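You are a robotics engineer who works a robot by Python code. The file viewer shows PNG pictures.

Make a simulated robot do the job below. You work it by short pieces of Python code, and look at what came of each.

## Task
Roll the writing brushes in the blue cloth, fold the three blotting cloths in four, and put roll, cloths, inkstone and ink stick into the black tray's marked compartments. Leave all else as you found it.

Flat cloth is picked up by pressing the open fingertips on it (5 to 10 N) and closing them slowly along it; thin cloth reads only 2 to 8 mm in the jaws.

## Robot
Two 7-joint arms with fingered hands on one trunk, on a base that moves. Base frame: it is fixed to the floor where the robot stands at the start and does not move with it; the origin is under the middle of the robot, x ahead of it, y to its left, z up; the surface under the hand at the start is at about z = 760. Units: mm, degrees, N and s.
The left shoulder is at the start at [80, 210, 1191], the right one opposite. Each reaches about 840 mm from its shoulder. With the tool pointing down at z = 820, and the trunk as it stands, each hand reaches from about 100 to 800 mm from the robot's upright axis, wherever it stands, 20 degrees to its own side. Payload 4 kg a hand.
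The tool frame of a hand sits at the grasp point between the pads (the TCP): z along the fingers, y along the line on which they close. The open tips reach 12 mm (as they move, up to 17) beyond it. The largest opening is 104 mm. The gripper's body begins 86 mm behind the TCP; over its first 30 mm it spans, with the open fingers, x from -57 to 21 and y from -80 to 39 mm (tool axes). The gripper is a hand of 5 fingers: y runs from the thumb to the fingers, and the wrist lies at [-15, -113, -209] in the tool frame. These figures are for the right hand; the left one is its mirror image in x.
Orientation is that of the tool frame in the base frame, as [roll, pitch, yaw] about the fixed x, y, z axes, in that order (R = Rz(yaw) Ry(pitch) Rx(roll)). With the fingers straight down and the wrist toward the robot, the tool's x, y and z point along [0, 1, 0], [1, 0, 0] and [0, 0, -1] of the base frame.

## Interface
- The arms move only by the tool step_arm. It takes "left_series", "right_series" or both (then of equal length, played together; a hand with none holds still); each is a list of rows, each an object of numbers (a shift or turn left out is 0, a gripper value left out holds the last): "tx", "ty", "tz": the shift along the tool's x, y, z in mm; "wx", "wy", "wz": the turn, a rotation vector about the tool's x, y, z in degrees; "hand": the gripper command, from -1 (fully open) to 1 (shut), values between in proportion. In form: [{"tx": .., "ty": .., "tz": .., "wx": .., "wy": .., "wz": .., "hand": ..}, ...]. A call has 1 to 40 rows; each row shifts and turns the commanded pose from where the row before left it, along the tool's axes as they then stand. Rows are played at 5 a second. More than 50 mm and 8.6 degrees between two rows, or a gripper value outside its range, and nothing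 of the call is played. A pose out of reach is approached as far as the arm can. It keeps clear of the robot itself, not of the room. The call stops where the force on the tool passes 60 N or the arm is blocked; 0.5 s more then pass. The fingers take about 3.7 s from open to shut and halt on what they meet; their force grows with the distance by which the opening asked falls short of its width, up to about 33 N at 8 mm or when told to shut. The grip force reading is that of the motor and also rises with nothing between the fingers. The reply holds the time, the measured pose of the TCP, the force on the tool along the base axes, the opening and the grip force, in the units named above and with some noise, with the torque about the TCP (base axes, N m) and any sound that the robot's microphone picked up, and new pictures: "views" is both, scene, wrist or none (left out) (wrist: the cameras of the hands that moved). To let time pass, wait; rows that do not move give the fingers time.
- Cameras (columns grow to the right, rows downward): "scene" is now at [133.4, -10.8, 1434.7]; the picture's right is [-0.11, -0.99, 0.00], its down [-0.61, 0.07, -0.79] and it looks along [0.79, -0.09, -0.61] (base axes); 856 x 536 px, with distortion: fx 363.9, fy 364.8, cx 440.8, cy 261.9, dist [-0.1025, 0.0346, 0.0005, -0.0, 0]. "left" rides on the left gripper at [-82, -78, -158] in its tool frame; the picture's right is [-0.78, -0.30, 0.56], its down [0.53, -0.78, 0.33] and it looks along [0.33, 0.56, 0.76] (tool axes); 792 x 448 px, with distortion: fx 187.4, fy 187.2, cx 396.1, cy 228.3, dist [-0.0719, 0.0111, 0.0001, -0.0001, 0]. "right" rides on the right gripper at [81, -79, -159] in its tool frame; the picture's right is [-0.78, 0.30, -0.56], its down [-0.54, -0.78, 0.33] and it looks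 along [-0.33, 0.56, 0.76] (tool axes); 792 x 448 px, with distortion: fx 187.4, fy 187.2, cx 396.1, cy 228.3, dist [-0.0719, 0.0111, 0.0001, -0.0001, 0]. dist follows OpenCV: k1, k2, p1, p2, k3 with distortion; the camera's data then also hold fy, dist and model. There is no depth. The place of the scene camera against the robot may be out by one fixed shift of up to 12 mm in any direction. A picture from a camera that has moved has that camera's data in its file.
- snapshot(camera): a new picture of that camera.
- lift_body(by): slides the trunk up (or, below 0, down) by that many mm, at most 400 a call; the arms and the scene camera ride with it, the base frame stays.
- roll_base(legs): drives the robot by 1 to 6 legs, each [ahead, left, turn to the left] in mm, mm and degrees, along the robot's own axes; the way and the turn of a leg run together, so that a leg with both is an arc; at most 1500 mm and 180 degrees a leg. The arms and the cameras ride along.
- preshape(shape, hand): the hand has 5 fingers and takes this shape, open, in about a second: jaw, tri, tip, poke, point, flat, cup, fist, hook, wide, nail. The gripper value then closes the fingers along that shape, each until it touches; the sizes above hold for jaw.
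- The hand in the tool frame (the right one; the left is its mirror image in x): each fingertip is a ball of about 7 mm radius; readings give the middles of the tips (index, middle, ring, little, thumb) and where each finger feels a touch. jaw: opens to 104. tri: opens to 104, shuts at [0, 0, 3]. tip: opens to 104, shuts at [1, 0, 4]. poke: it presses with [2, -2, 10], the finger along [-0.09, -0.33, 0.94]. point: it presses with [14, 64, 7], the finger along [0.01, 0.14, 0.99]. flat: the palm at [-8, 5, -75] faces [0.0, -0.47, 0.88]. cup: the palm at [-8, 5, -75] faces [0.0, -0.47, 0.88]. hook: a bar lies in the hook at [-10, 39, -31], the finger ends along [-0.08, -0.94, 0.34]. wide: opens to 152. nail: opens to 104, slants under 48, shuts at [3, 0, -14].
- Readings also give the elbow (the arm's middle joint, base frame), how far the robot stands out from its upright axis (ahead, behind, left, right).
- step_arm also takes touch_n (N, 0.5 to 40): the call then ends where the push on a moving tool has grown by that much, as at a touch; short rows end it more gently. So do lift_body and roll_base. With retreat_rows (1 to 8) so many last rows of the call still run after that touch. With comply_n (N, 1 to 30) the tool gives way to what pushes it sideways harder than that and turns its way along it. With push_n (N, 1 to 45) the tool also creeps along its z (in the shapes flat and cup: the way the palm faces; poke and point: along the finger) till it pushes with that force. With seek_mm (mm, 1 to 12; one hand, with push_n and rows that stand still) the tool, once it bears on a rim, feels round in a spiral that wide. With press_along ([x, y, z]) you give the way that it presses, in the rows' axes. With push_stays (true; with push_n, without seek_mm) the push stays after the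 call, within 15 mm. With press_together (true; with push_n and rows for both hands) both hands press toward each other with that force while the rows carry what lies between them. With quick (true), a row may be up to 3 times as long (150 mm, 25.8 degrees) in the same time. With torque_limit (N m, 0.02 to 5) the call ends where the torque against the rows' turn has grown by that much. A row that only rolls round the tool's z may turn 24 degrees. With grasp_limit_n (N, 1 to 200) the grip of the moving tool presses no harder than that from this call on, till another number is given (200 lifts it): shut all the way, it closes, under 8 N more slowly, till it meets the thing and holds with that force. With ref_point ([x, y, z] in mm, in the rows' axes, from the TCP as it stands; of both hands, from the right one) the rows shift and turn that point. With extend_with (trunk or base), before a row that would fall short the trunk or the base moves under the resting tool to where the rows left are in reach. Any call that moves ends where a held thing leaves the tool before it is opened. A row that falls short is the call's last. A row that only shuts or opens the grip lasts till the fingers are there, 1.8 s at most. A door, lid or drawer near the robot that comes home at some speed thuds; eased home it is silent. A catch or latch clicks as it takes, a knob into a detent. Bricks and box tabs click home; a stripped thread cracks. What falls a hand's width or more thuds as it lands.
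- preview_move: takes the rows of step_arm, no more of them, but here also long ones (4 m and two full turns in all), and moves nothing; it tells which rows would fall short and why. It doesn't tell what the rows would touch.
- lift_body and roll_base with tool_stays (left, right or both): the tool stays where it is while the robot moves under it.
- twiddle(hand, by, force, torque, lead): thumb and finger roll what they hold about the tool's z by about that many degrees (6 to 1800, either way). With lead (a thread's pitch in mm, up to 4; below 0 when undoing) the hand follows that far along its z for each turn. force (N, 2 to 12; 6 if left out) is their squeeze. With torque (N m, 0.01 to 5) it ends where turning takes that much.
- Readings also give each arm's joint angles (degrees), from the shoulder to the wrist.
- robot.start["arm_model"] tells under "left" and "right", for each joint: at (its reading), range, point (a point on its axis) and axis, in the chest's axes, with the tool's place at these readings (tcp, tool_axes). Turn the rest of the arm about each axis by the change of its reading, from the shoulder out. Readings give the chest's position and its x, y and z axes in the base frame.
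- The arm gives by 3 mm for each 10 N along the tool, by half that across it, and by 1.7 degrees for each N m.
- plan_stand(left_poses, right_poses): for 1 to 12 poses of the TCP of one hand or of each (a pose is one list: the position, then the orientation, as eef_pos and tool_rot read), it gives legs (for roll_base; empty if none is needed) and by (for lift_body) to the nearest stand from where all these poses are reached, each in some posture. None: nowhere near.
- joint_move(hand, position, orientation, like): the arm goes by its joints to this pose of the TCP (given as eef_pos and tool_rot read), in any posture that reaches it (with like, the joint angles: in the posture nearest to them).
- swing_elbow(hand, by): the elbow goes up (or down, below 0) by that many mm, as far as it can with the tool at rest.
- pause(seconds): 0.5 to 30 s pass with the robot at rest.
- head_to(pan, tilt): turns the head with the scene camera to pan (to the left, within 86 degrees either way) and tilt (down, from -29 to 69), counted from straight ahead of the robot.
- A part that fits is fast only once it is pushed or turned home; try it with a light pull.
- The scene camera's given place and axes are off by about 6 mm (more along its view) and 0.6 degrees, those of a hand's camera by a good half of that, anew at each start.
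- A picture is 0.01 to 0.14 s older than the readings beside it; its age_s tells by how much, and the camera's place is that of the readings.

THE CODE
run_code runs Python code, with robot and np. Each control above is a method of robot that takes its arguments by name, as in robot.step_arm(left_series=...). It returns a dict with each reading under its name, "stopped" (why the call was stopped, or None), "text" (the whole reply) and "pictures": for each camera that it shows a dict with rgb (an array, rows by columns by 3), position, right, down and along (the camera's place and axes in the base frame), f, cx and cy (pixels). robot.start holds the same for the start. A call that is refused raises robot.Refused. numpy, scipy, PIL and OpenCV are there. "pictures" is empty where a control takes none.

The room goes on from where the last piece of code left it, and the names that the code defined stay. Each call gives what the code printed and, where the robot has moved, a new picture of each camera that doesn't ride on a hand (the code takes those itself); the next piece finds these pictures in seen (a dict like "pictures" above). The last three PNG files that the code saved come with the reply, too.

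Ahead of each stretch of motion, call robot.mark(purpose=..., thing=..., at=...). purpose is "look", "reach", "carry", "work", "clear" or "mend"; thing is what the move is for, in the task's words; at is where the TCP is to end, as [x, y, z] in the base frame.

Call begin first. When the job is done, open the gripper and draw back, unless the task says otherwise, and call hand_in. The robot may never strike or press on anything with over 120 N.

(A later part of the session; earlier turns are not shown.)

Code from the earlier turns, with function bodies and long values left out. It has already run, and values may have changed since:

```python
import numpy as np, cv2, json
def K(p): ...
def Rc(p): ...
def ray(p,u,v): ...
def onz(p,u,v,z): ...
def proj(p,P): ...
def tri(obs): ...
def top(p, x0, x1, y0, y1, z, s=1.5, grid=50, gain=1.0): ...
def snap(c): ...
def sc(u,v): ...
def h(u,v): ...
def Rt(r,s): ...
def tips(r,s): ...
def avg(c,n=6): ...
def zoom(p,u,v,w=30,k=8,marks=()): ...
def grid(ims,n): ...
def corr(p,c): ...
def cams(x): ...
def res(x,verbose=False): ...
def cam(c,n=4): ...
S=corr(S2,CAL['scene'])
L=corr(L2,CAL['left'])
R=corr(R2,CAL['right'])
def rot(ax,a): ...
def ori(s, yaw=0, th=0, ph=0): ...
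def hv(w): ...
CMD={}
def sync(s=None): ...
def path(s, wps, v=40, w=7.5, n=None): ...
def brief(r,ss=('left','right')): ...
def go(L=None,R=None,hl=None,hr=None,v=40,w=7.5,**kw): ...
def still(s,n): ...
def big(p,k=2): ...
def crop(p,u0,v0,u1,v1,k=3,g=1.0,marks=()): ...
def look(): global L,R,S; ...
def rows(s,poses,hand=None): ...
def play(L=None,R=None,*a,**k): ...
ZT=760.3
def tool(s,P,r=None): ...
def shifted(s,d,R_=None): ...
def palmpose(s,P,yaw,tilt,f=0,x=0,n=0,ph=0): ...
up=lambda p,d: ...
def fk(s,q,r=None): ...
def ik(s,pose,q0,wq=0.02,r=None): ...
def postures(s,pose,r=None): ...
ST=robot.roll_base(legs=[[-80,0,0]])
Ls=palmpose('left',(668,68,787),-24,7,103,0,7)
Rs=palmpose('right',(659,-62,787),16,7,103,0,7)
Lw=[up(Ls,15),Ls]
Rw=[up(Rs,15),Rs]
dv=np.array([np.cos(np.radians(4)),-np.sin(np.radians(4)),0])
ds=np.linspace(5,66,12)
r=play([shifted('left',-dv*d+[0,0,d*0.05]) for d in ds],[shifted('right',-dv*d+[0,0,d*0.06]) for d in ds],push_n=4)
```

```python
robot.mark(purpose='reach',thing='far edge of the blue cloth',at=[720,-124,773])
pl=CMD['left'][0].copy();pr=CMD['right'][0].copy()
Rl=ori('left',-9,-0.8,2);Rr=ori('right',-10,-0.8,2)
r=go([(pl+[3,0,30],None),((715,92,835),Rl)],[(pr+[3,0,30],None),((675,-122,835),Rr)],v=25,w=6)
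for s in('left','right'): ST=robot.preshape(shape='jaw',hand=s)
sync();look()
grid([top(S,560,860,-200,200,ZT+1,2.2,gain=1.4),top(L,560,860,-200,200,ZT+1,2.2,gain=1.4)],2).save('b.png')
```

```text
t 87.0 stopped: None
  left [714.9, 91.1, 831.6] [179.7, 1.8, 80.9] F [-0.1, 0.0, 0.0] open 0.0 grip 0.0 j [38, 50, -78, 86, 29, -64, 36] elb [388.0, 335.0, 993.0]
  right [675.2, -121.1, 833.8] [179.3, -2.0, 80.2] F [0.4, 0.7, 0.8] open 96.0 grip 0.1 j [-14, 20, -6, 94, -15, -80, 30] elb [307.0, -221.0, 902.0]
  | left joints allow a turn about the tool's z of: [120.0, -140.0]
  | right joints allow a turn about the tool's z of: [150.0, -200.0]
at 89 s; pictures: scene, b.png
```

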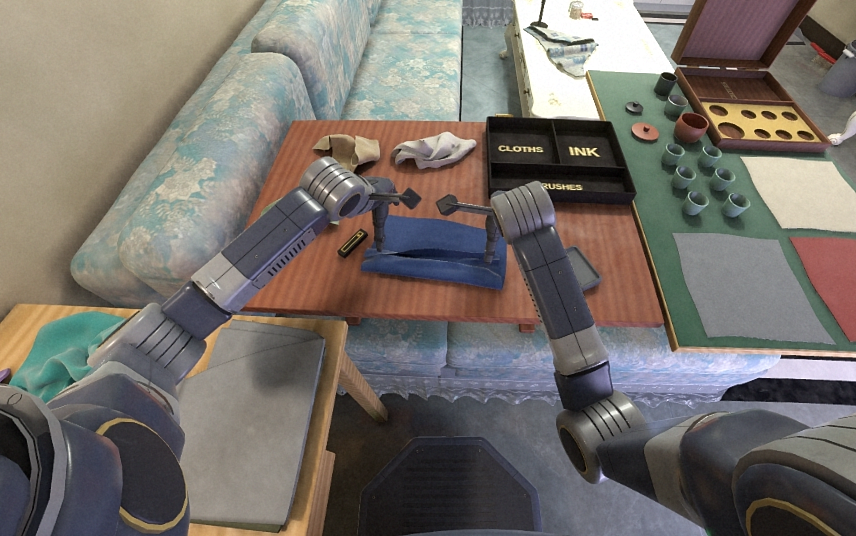

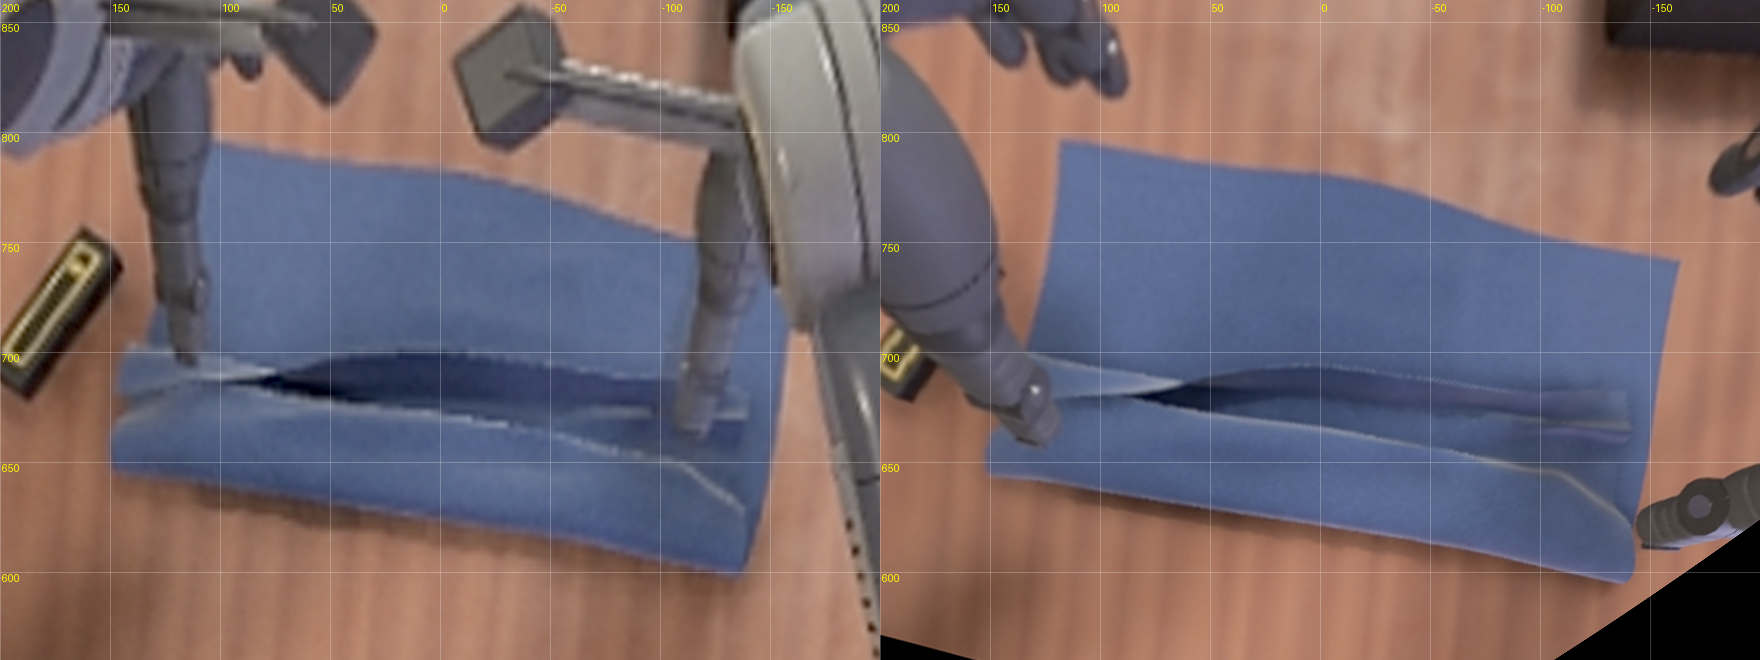

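```python
Rl=ori('left',-9,-0.8,2);Rr=ori('right',-11,-0.8,2)
r=go([((755,88,800),Rl),((763,87,780),None)],[((712,-123,800),Rr),((720,-124,780),None)],hl=hv(34),hr=hv(34),v=8,w=4)
sync()
r=play([shifted('left',(0,0,-4))]*6,[shifted('right',(0,0,-4))]*6,push_n=9)
print(tips(r,'left').round().tolist(),tips(r,'right').round().tolist())
robot.mark(purpose='work',thing='pinch up the far edge of the blue cloth',at=[718,-124,772])
def closeon(ss,w0=31,dx=0,push=8,step=3,**kw):
    n=int(np.ceil(w0/step))+1;ws=[hv(w) for w in np.linspace(w0,0,n)]+[1,1];d=list(np.linspace(0,dx,n))+[dx,dx]
    P={s:[(CMD[s][0]+CMD[s][1][:,1]*k,CMD[s][1]) for k in d] for s in ss}
    return play(P.get('left'),P.get('right'),ws,ws,push_n=push,**kw)
r=closeon(['left','right'],31,-3)
print(r['left_fingertips'],r['right_fingertips'])
look()
grid([crop(L,260,130,700,430,2.1,1.5),crop(R,100,130,540,430,2.1,1.5)],2).save('a.png')
```

```text
t 92.4 stopped: None
  left [763.0, 87.0, 780.3] [178.9, 1.8, 80.9] F [1.1, -0.3, 1.4] open 31.2 grip 0.0 j [30, 50, -76, 69, 30, -52, 33] elb [410.0, 311.0, 994.0]
  right [720.3, -124.4, 780.8] [179.0, -1.9, 79.2] F [-0.7, 0.1, 2.1] open 35.2 grip 0.0 j [-13, 24, -6, 78, -15, -68, 32] elb [325.0, -219.0, 907.0]
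  | left joints allow a turn about the tool's z of: [80.0, -100.0]
  | right joints allow a turn about the tool's z of: [100.0, -130.0]
t 93.9 stopped: None
  left [762.9, 86.6, 772.5] [178.9, 1.8, 80.9] F [0.1, 0.0, 7.8] open 35.2 grip 0.0 j [30, 50, -76, 67, 30, -50, 33] elb [410.0, 308.0, 992.0]
  right [720.5, -123.5, 772.4] [178.9, -2.1, 79.2] F [-1.1, -0.1, 9.4] open 35.6 grip 0.1 j [-13, 24, -6, 76, -16, -66, 32] elb [324.0, -219.0, 907.0]
  | left_mean force: [0.71, -0.2, 5.2]
  | left_touch: [-, -, -, -, [-4.1, -29.5, 12.4]]
  | right_mean force: [-0.49, 0.19, 4.08]
  | right_touch: [-, -, -, -, [2.8, -29.4, 12.2]]
  | left joints allow a turn about the tool's z of: [80.0, -100.0]
  | right joints allow a turn about the tool's z of: [100.0, -130.0]
[[786.0, 77.0, 770.0], [788.0, 93.0, 768.0], [792.0, 109.0, 772.0], [796.0, 125.0, 783.0], [739.0, 91.0, 770.0]] [[745.0, -122.0, 769.0], [742.0, -139.0, 768.0], [739.0, -154.0, 772.0], [738.0, -171.0, 783.0], [695.0, -118.0, 768.0]]
t 99.0 stopped: None
  left [760.8, 86.8, 771.5] [178.4, 1.9, 80.9] F [1.3, -0.6, 8.2] open 6.4 grip 12.2 j [30, 49, -76, 68, 29, -50, 33] elb [406.0, 309.0, 989.0]
  right [718.4, -123.2, 771.0] [178.3, -2.1, 79.3] F [1.6, -0.5, 9.2] open 6.0 grip 11.5 j [-14, 23, -6, 77, -16, -66, 33] elb [320.0, -219.0, 905.0]
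  | left_mean force: [1.92, -0.24, 8.34]
  | right_mean force: [2.55, -0.31, 8.58]
  | left joints allow a turn about the tool's z of: [80.0, -100.0]
  | right joints allow a turn about the tool's z of: [100.0, -130.0]
[[-7.0, 10.3, 3.2], [11.8, 7.9, 1.8], [27.0, 6.2, 0.2], [42.0, 8.3, -12.4], [-0.4, -2.0, 0.8]] [[5.5, 8.8, 3.2], [-10.7, 8.1, 1.8], [-26.7, 5.9, 0.6], [-43.4, 7.7, -11.1], [0.5, -3.2, 1.6]]
at 99 s; pictures: scene, a.png
```

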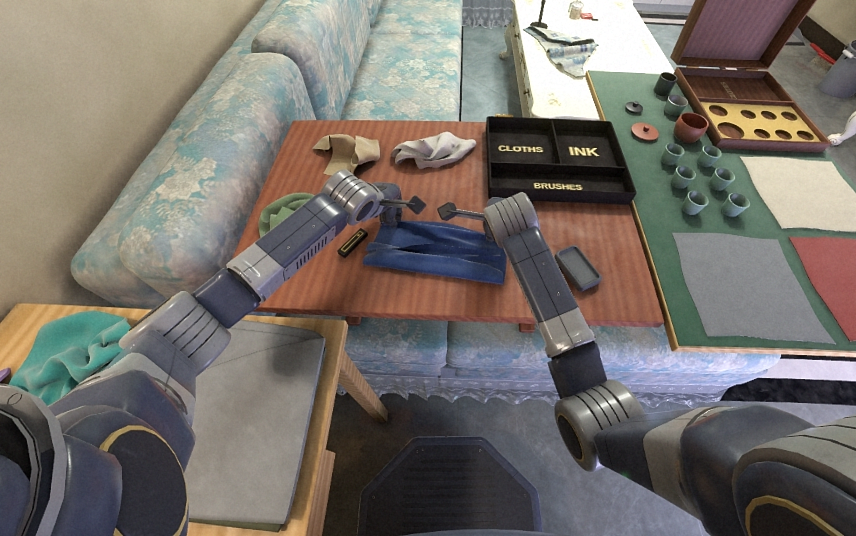

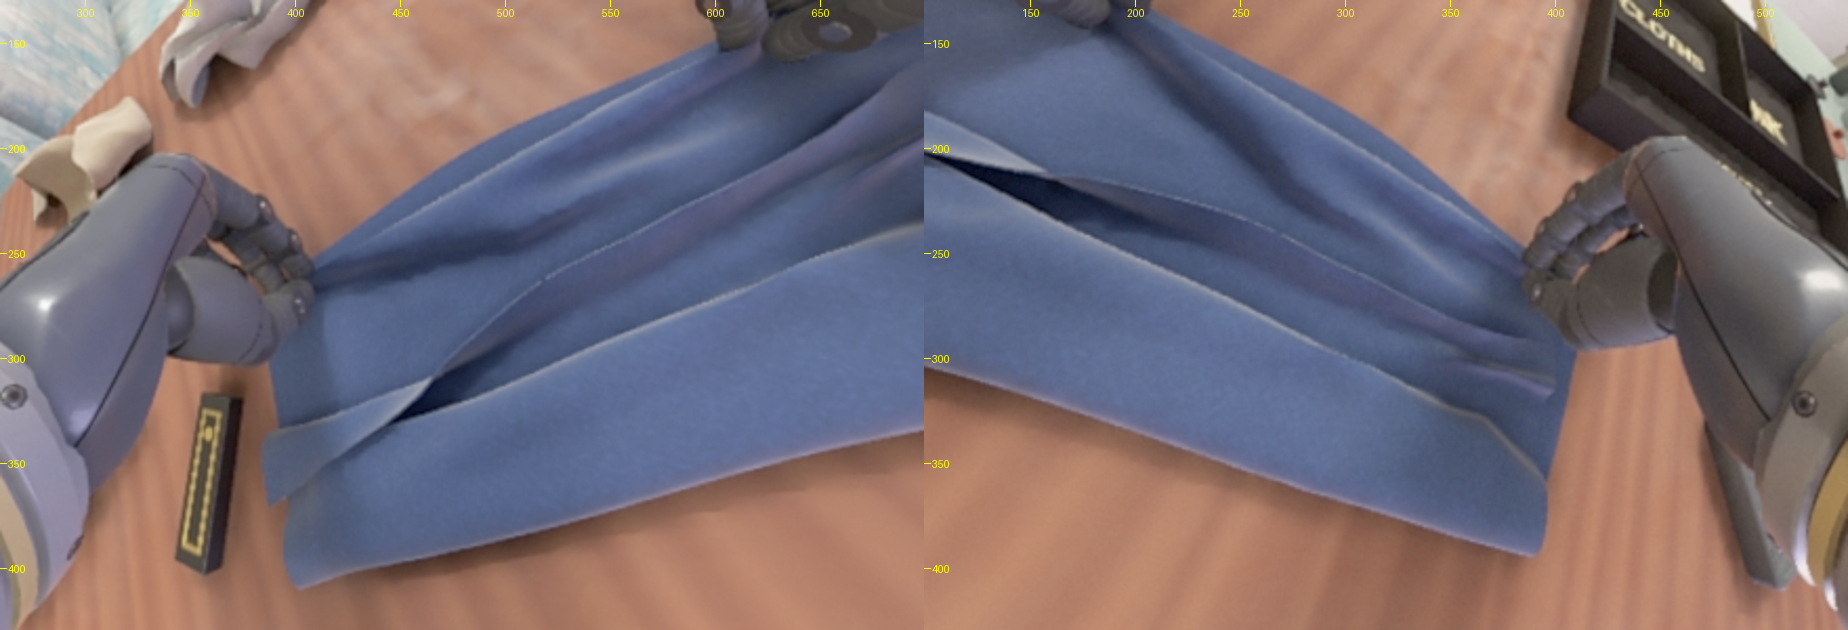

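```python
robot.mark(purpose='work',thing='lap the blue cloth over the bundle',at=[652,-111,855])
def unpush(ss,d=3.5):
    for s in ss: CMD[s]=(CMD[s][0]+CMD[s][1][:,2]*d,CMD[s][1])
unpush(['left','right'])
r=go([((752,89,800),None),((722,94,838),None),((688,100,861),ori('left',-9,0,3))],[((711,-122,798),None),((684,-117,833),None),((652,-112,854),ori('right',-10,0,3))],v=10,w=4);sync()
look()
grid([crop(L,260,130,700,430,2.1,1.5),crop(R,100,130,540,430,2.1,1.5)],2).save('a.png')
crop(S,340,190,540,320,5,1.4).save('b.png')
```

```text
t 102.6 stopped: None
  left [687.7, 100.5, 860.2] [-179.2, 2.9, 80.9] F [0.4, 0.2, 0.9] open 6.8 grip 12.5 j [43, 50, -77, 94, 32, -71, 35] elb [375.0, 348.0, 992.0]
  right [651.3, -111.6, 852.6] [-179.1, -2.5, 79.7] F [1.4, -0.3, 0.2] open 5.6 grip 12.2 j [-16, 20, -6, 99, -15, -87, 31] elb [305.0, -219.0, 901.0]
  | left joints allow a turn about the tool's z of: [170.0, -80.0]
  | right joints allow a turn about the tool's z of: [160.0, -210.0]
at 103 s; pictures: scene, a.png, b.png
```

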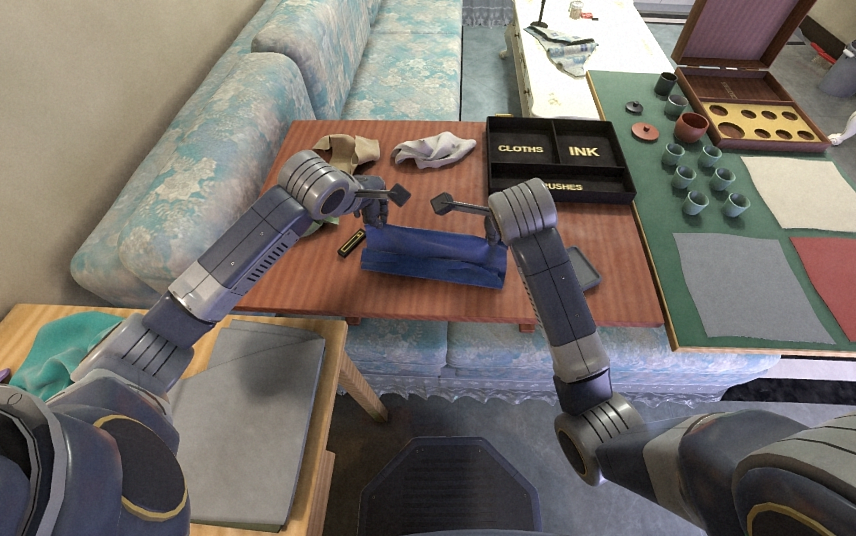

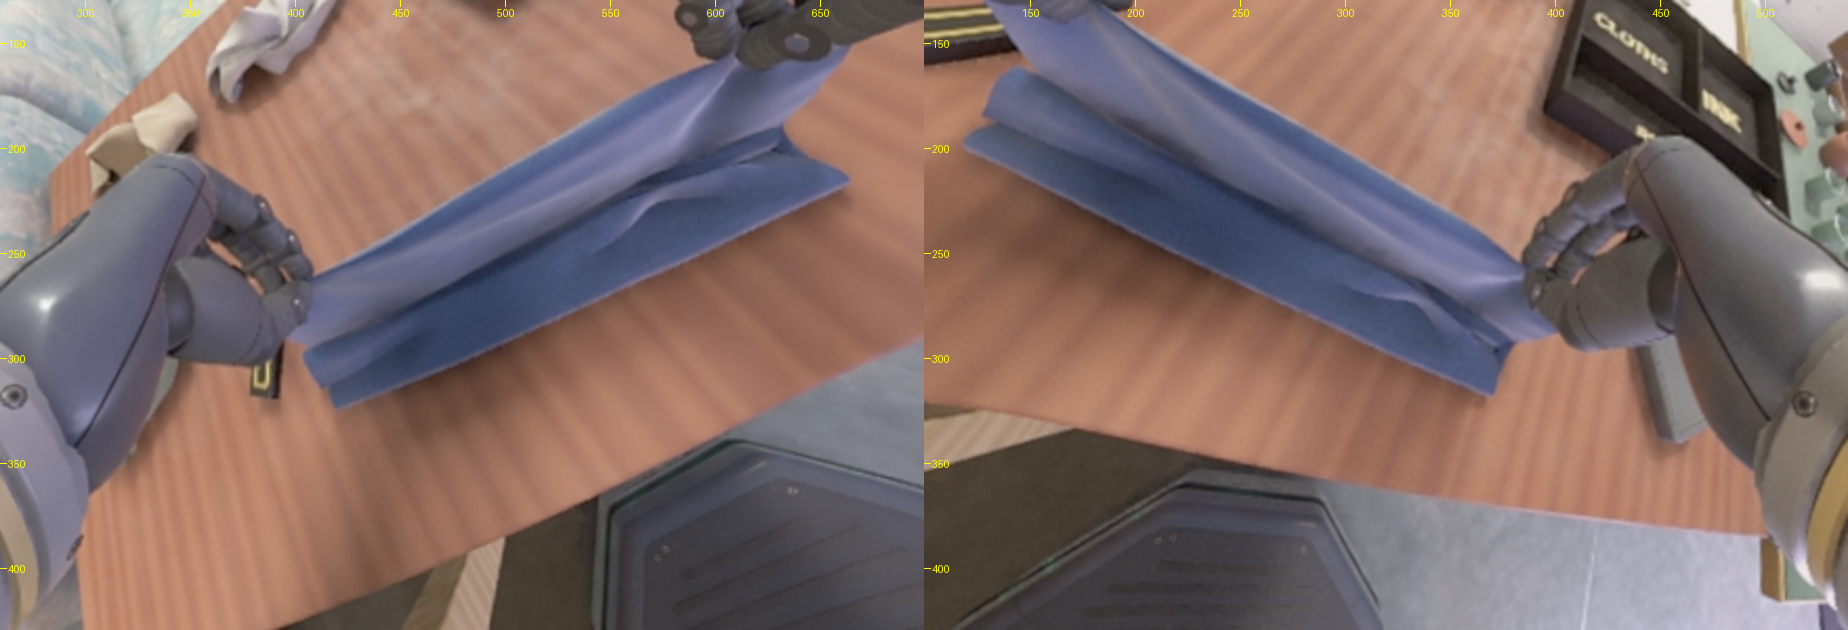

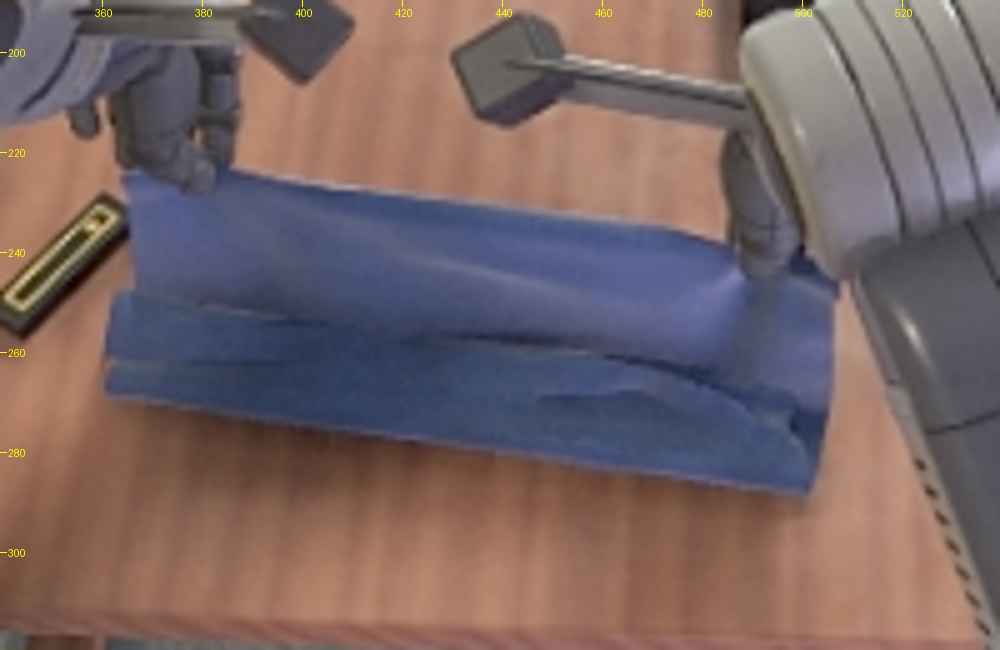

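```python
ux=np.array([np.cos(np.radians(-9.5)),np.sin(np.radians(-9.5)),0])
def arc(c,L0,al):
    a=np.radians(al);Lf=L0-9*a
    return np.array(c)+ux*(9*np.cos(a)-Lf*np.sin(a))+np.array([0,0,9*np.sin(a)+Lf*np.cos(a)])
cl=(666,103,768);cr=(631,-109,768)
Lw=[(arc(cl,l,a),ori('left',-9,t,3)) for l,a,t in[(101,0,-2),(99,30,-8),(97,60,-14),(95,88,-18)]]
Rw=[(arc(cr,l,a),ori('right',-10,t,3)) for l,a,t in[(94,0,-2),(92,30,-8),(90,60,-14),(88,88,-18)]]
print([w[0].round().tolist() for w in Lw+Rw])
r=go(Lw,Rw,v=11,w=4,prev=True)
if r['text'].startswith('every'):
    r=go(Lw,Rw,v=11,w=4);sync()
    look()
    grid([crop(L,260,60,700,360,2.1,1.5),crop(R,100,60,540,360,2.1,1.5)],2).save('a.png')
    crop(S,340,220,540,340,5,1.4).save('b.png')
```

```text
[[675.0, 102.0, 869.0], [627.0, 109.0, 854.0], [596.0, 115.0, 820.0], [586.0, 116.0, 780.0], [640.0, -110.0, 862.0], [596.0, -103.0, 848.0], [567.0, -98.0, 816.0], [558.0, -97.0, 780.0]]
every row is in reach
left fingertips at the last pose, as now bent (base frame): [[596.0, 108.0, 780.0], [597.0, 125.0, 779.0], [597.0, 141.0, 779.0], [598.0, 158.0, 791.0], [585.0, 116.0, 778.0]]
right fingertips at the last pose, as now bent (base frame): [[569.0, -91.0, 780.0], [565.0, -109.0, 778.0], [560.0, -124.0, 778.0], [555.0, -140.0, 791.0], [556.0, -95.0, 779.0]]
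t 107.2 stopped: None
  left [586.0, 115.9, 778.9] [161.8, 2.9, 80.2] F [1.4, 1.2, 0.5] open 6.8 grip 12.0 j [94, 37, -131, 109, -12, -39, 53] elb [195.0, 369.0, 957.0]
  right [558.7, -96.6, 779.5] [161.7, -3.4, 81.2] F [0.5, 1.3, 1.7] open 5.6 grip 12.1 j [-24, -12, -15, 106, -47, -57, 61] elb [149.0, -280.0, 901.0]
  | left joints allow a turn about the tool's z of: [320.0, -120.0]
  | right joints allow a turn about the tool's z of: [80.0, -160.0]
at 107 s; pictures: scene, a.png, b.png
```

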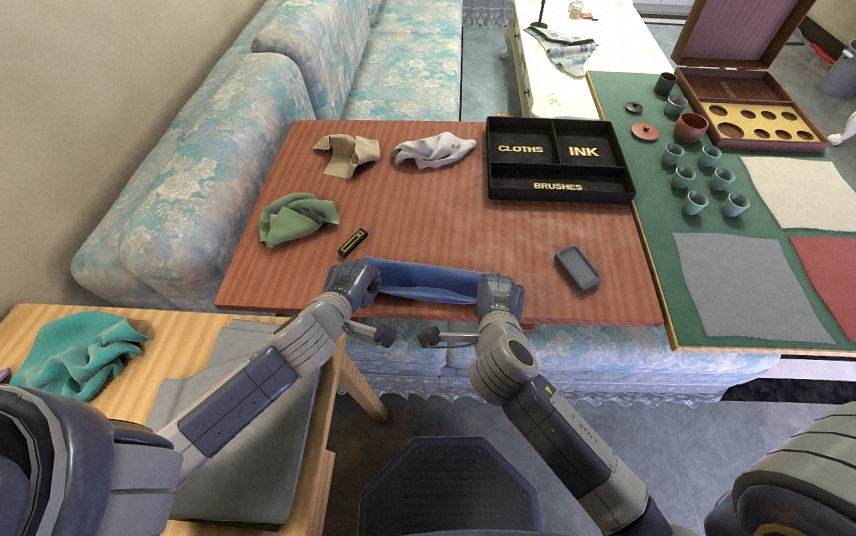

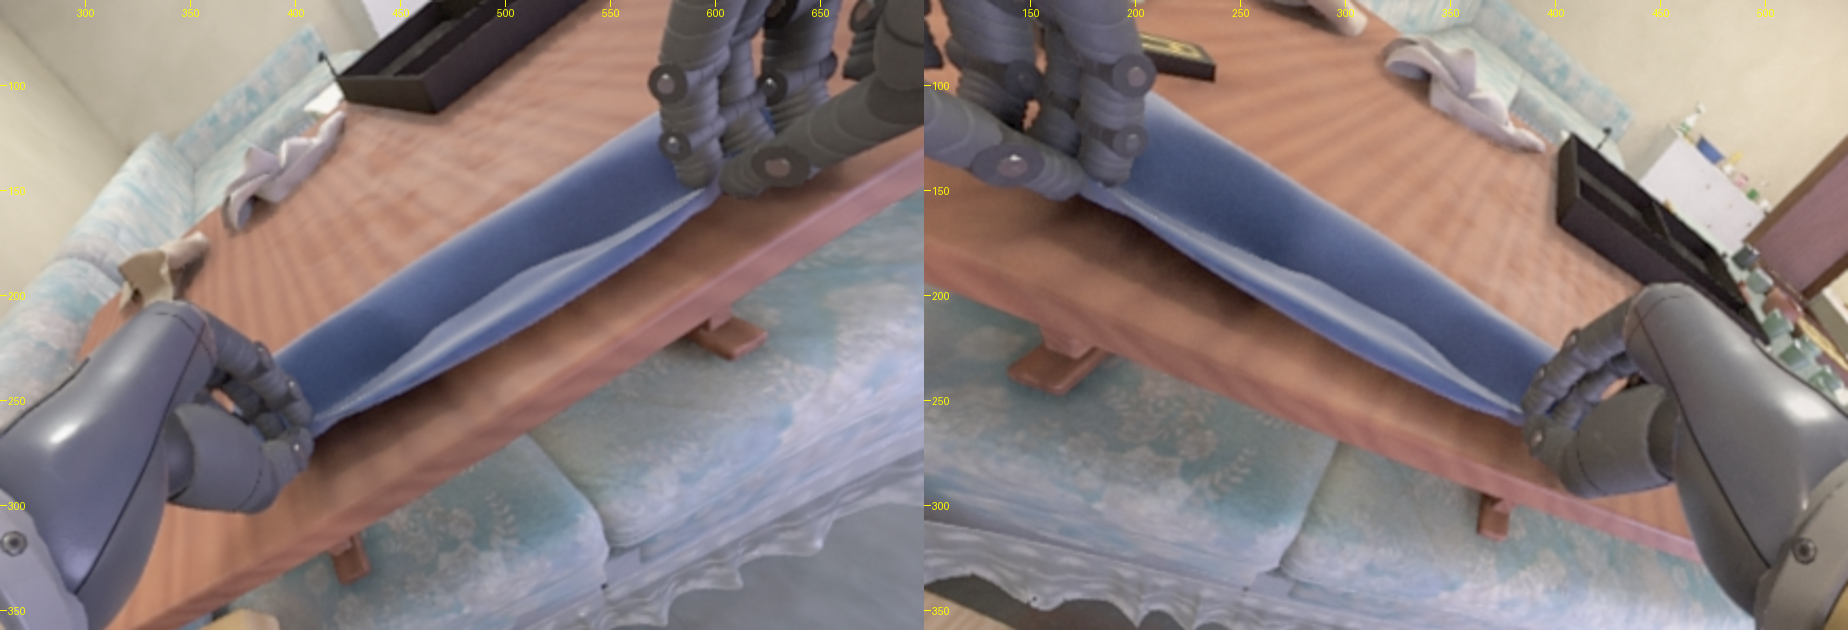

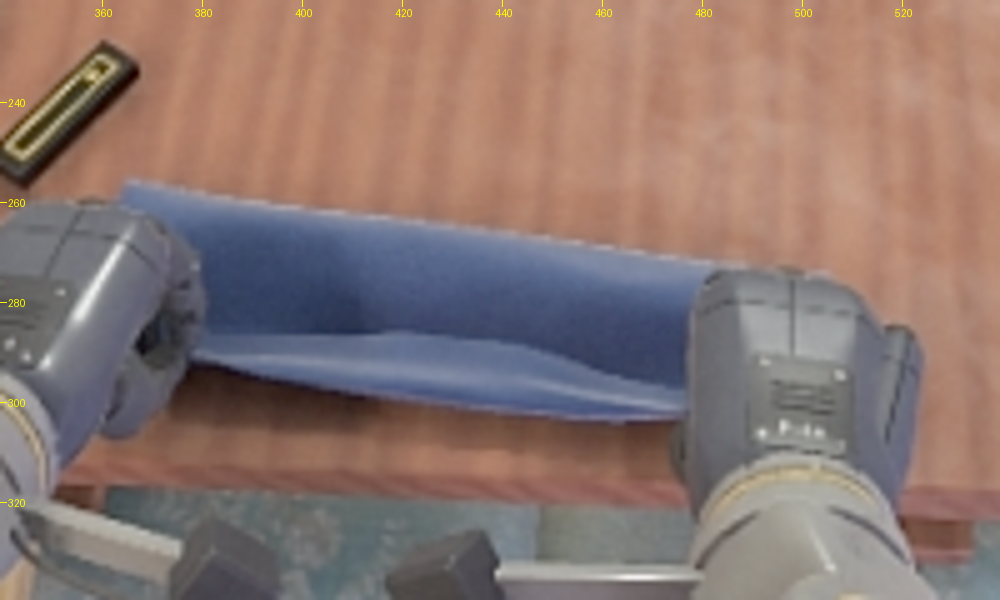

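```python
Rl=ori('left',-9,-14,3);Rr=ori('right',-10,-14,3)
ds=[(0,0,-1),(-1,0,0),(-3,0,1),(-6,0,3),(-9,0,7),(-11,0,13),(-10,0,22)]
r=play([shifted('left',d,Rl) for d in ds],[shifted('right',d,Rr) for d in ds],[hv(10),hv(16),hv(22),hv(28)],[hv(10),hv(16),hv(22),hv(28)])
robot.mark(purpose='reach',thing='the wrapped bundle',at=[625,-5,815])
r=go([((600,150,830),ori('left',-6,-6,6)),((640,225,850),ori('left',-4,0,10))],[((575,-70,825),ori('right',-9,-5,0)),((622,-8,825),ori('right',-9,0,0))],hr=hv(62),v=20,w=4);sync()
look()
grid([top(L,520,720,-180,180,ZT+10,2.4,gain=1.5,grid=20),top(R,520,720,-180,180,ZT+10,2.4,gain=1.5,grid=20)],2).save('a.png')
crop(L,400,60,700,330,3.5,1.7).save('b.png')
```

```text
t 109.3 stopped: None
  left [576.2, 116.0, 801.4] [166.0, 2.8, 80.5] F [1.2, -0.7, 0.1] open 26.4 grip 0.1 j [89, 40, -126, 115, -3, -48, 49] elb [210.0, 380.0, 966.0]
  right [548.0, -96.2, 801.6] [166.3, -2.5, 80.6] F [0.4, -0.6, 0.2] open 24.4 grip 0.2 j [-24, -10, -16, 111, -40, -67, 54] elb [160.0, -275.0, 897.0]
  | left joints allow a turn about the tool's z of: [330.0, -120.0]
  | right joints allow a turn about the tool's z of: [70.0, -140.0]
t 112.3 stopped: None
  left [640.6, 225.3, 850.3] [179.9, 10.0, 86.1] F [0.4, 0.1, 0.5] open 26.6 grip 0.0 j [75, 61, -96, 101, 51, -53, 30] elb [271.0, 438.0, 1044.0]
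  right [623.1, -8.7, 824.3] [180.0, 0.2, 80.7] F [1.5, -0.2, 0.8] open 62.2 grip 0.1 j [-28, 23, -16, 89, -23, -88, 49] elb [315.0, -199.0, 906.0]
  | left joints allow a turn about the tool's z of: [180.0, -150.0]
  | right joints allow a turn about the tool's z of: [130.0, -210.0]
at 112 s; pictures: scene, a.png, b.png
```

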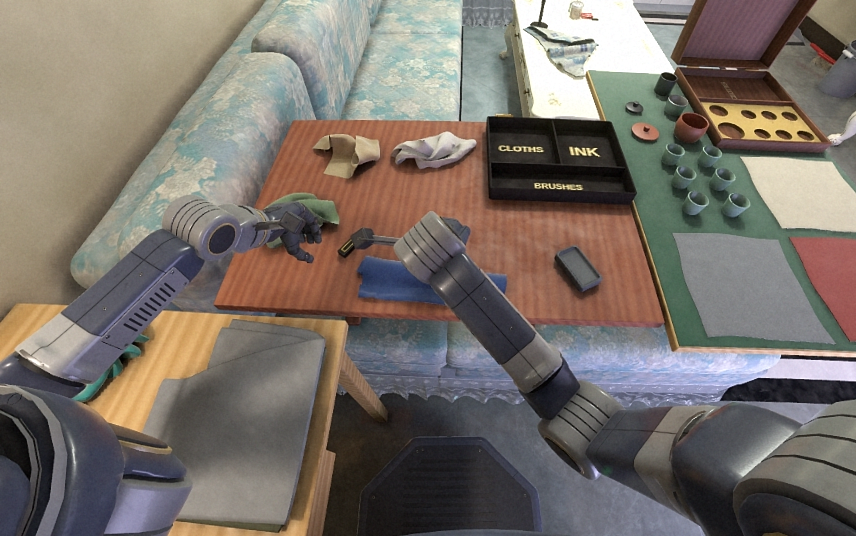

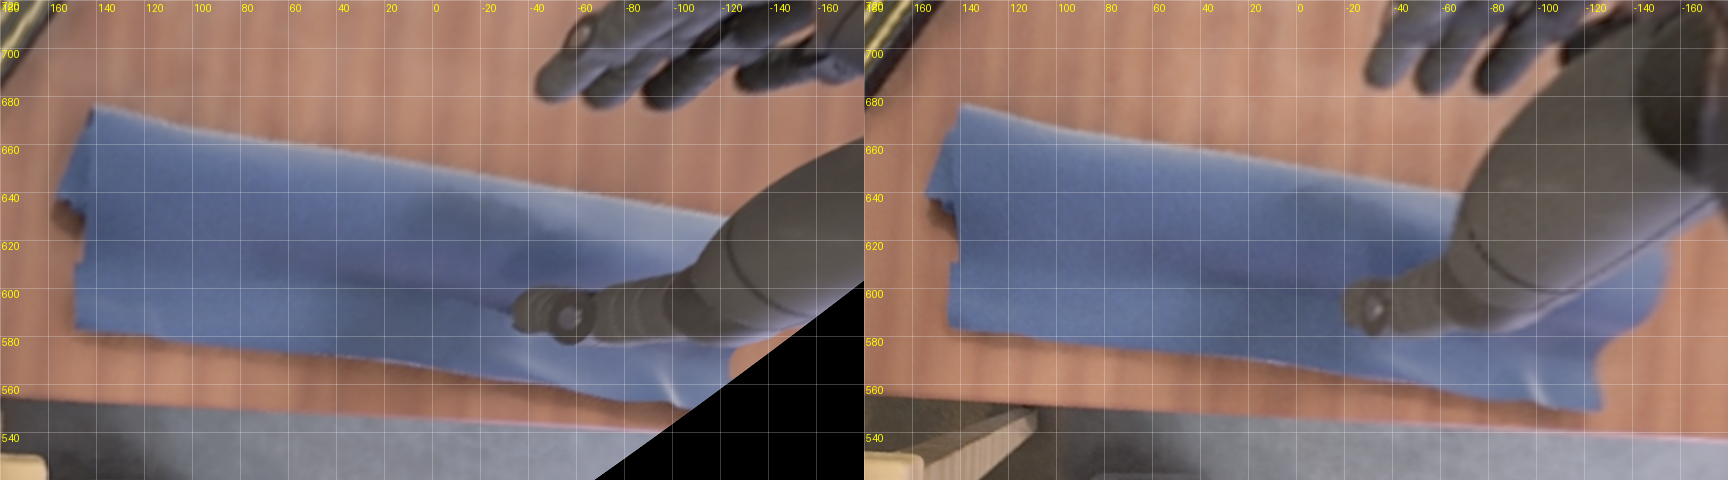

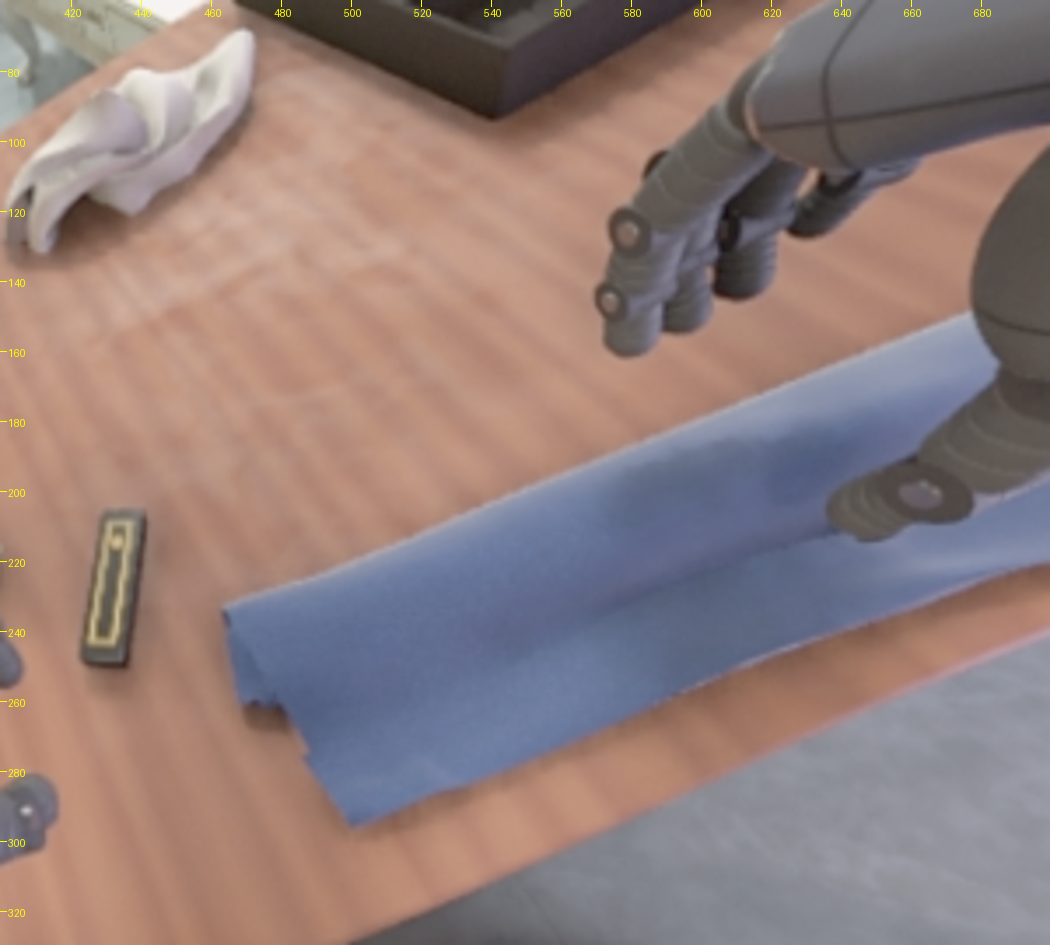

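```python
Rr=ori('right',-9.5,0,0)
r=go(R=[((633,8,795),Rr),((633,8,774.5),None)],hr=hv(56),v=8,w=4);sync('right')
print(tips(r,'right').round().tolist())
ws=[52,48,44,40,36,32,28,24,20,20,20]
r=play(R=still('right',len(ws)),hr=[hv(w) for w in ws],grasp_limit_n=8)
print(r['right_fingertips'])
look()
grid([crop(L,420,80,760,330,2.6,1.7),crop(R,200,130,540,380,2.6,1.7)],2).save('a.png')
```

```text
t 114.5 stopped: None
  right [632.2, 8.3, 773.9] [-179.9, 0.2, 80.6] F [-0.4, 0.1, 0.7] open 55.6 grip 0.1 j [-29, 23, -16, 79, -24, -79, 54] elb [314.0, -197.0, 906.0]
  | right joints allow a turn about the tool's z of: [100.0, -160.0]
[[667.0, 8.0, 769.0], [664.0, -9.0, 770.0], [663.0, -24.0, 774.0], [662.0, -39.0, 786.0], [597.0, 14.0, 771.0]]
t 117.7 stopped: None
  right [632.9, 8.5, 775.6] [179.9, 0.2, 80.7] F [-0.4, 0.4, 3.0] open 35.0 grip 5.0 j [-29, 23, -16, 79, -24, -80, 54] elb [314.0, -197.0, 906.0]
  | left_mean force: [0.19, 0.07, 0.6]
  | right_mean force: [-0.44, 0.21, 1.74]
  | right_touch: [-, -, [-27.0, 18.4, 4.9], -, -]
  | right joints allow a turn about the tool's z of: [100.0, -160.0]
[[6.1, 26.5, 3.5], [-10.2, 26.0, 3.9], [-26.9, 22.6, 1.2], [-42.7, 23.4, -12.1], [0.4, -23.4, 2.9]]
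at 118 s; pictures: scene, a.png
```

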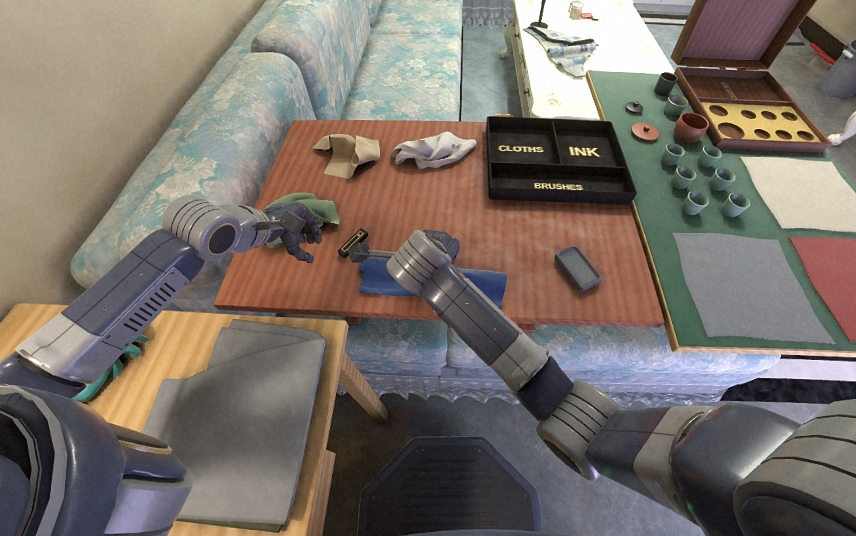

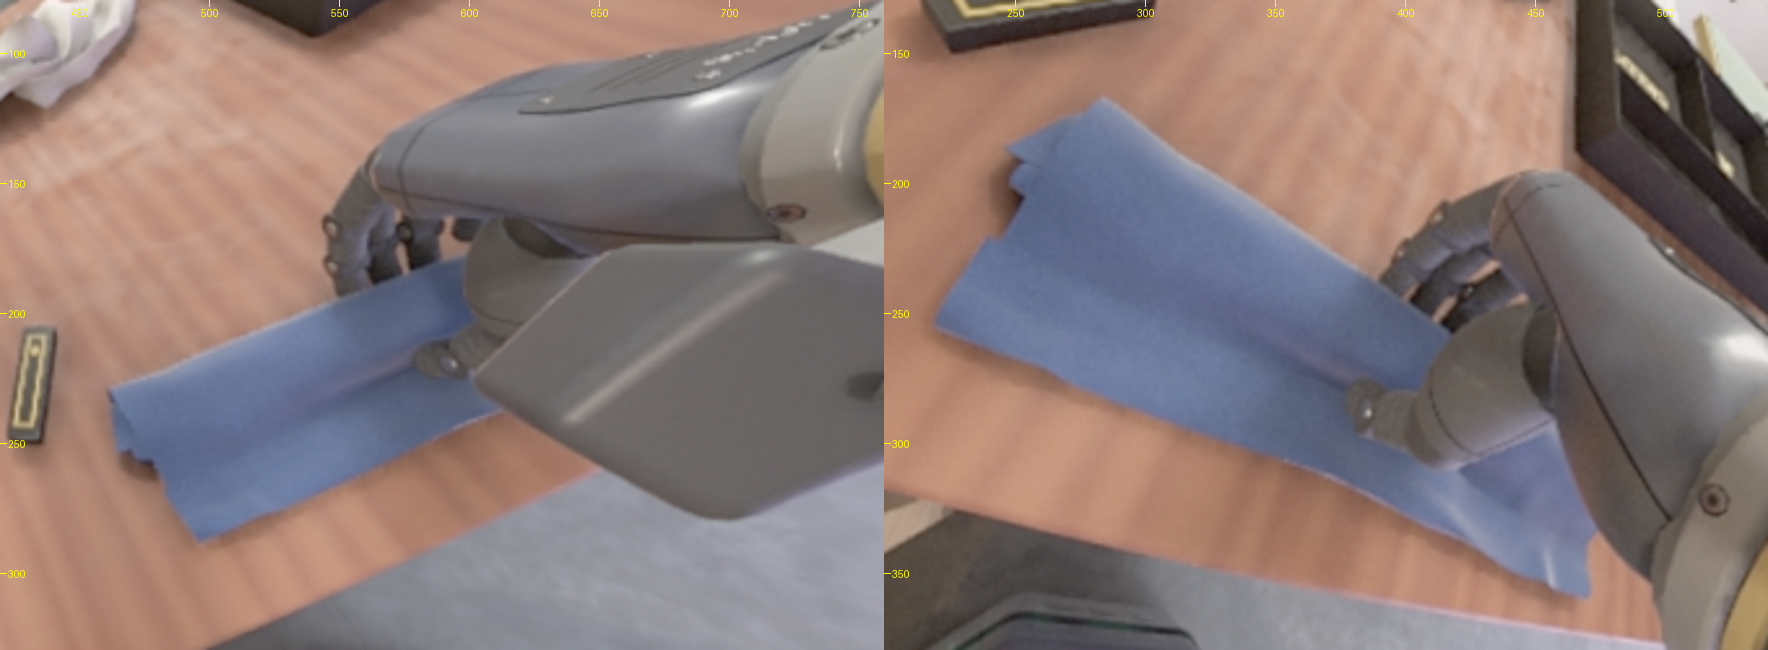

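```python
r=play(R=still('right',8),hr=hv(14),grasp_limit_n=16,push_n=7)
print(r['right_fingertips'])
look()
grid([crop(L,420,80,760,330,2.6,1.7),crop(R,200,130,540,380,2.6,1.7)],2).save('a.png')
```

```text
t 120.2 stopped: None
  right [633.6, 9.1, 774.2] [179.7, 0.1, 80.7] F [-0.4, -0.6, 7.4] open 35.2 grip 4.8 j [-29, 23, -16, 79, -24, -79, 55] elb [314.0, -197.0, 906.0]
  | left_mean force: [0.22, 0.08, 0.6]
  | right_mean force: [0.02, -0.23, 6.63]
  | right_touch: [-, -, [-26.3, 18.4, 4.9], -, -]
  | right joints allow a turn about the tool's z of: [100.0, -160.0]
[[5.1, 27.1, 4.2], [-10.2, 26.0, 3.9], [-27.0, 22.3, -0.2], [-42.7, 23.4, -12.1], [0.4, -23.4, 2.9]]
at 121 s; pictures: scene, a.png
```

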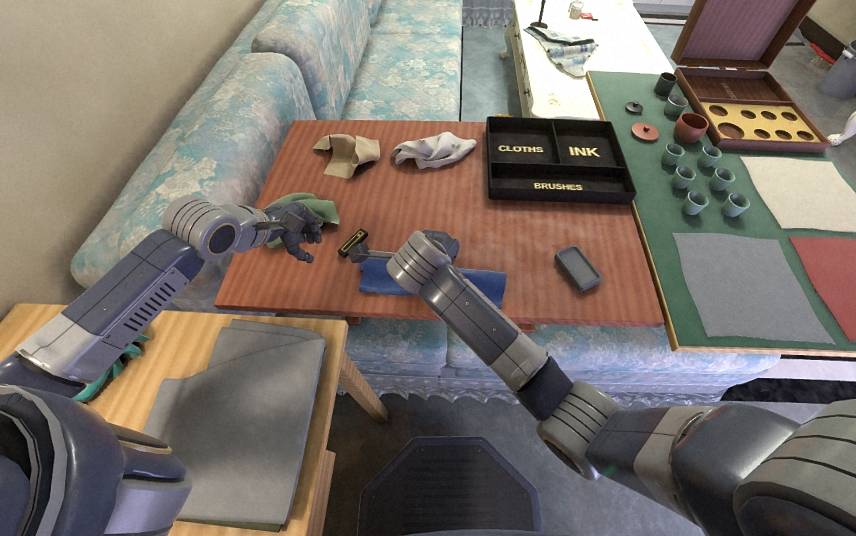

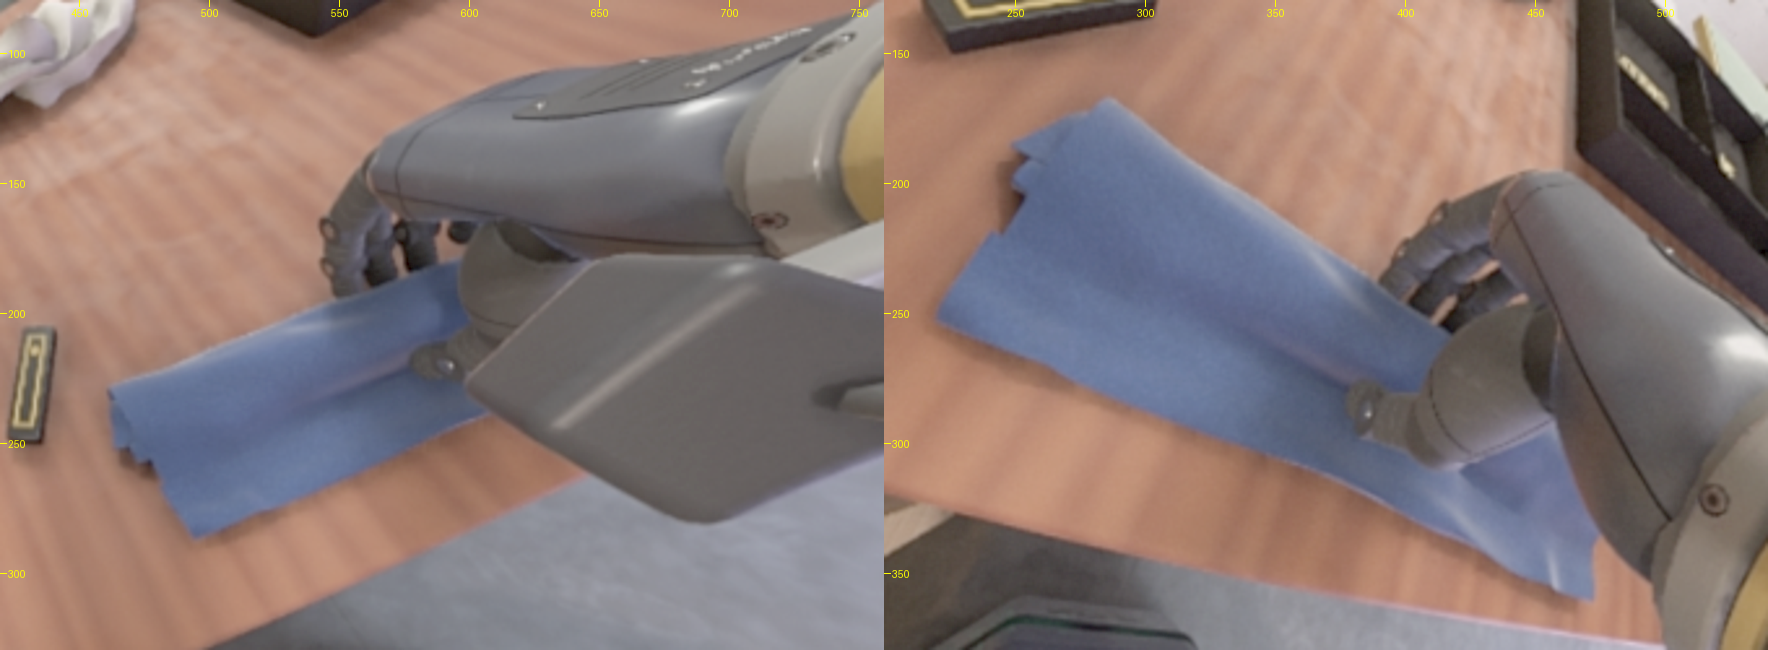

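```python
robot.mark(purpose='work',thing='roll the bundle onto its tail',at=[660,4,850])
unpush(['right'],2.5)
p=CMD['right'][0].copy()
r=go(R=[((p[0],p[1],782),None),((p[0]+6,p[1]-1,800),None)],v=4);sync('right')
print(r['right_fingertips'])
look()
grid([crop(L,420,60,760,310,2.6,1.7),crop(R,200,130,540,380,2.6,1.7)],2).save('a.png')
```

```text
t 123.6 stopped: stopped in row 10 (right hand): the held thing left the tool; the commanded pose is now the measured one
  right [638.2, 7.9, 797.5] [-179.9, 0.2, 80.7] F [-0.1, 0.5, 0.5] open 16.0 grip 0.1 j [-29, 25, -16, 81, -23, -83, 52] elb [323.0, -192.0, 910.0]
  | right joints allow a turn about the tool's z of: [100.0, -170.0]
  | stopped in row 10 (right hand): the held thing left the tool; the commanded pose is now the measured one
[[6.0, 13.5, 3.0], [-11.2, 15.7, 4.0], [-27.6, 14.9, 0.1], [-42.8, 16.2, -12.5], [0.7, -9.2, 0.6]]
at 124 s; pictures: scene, a.png
```

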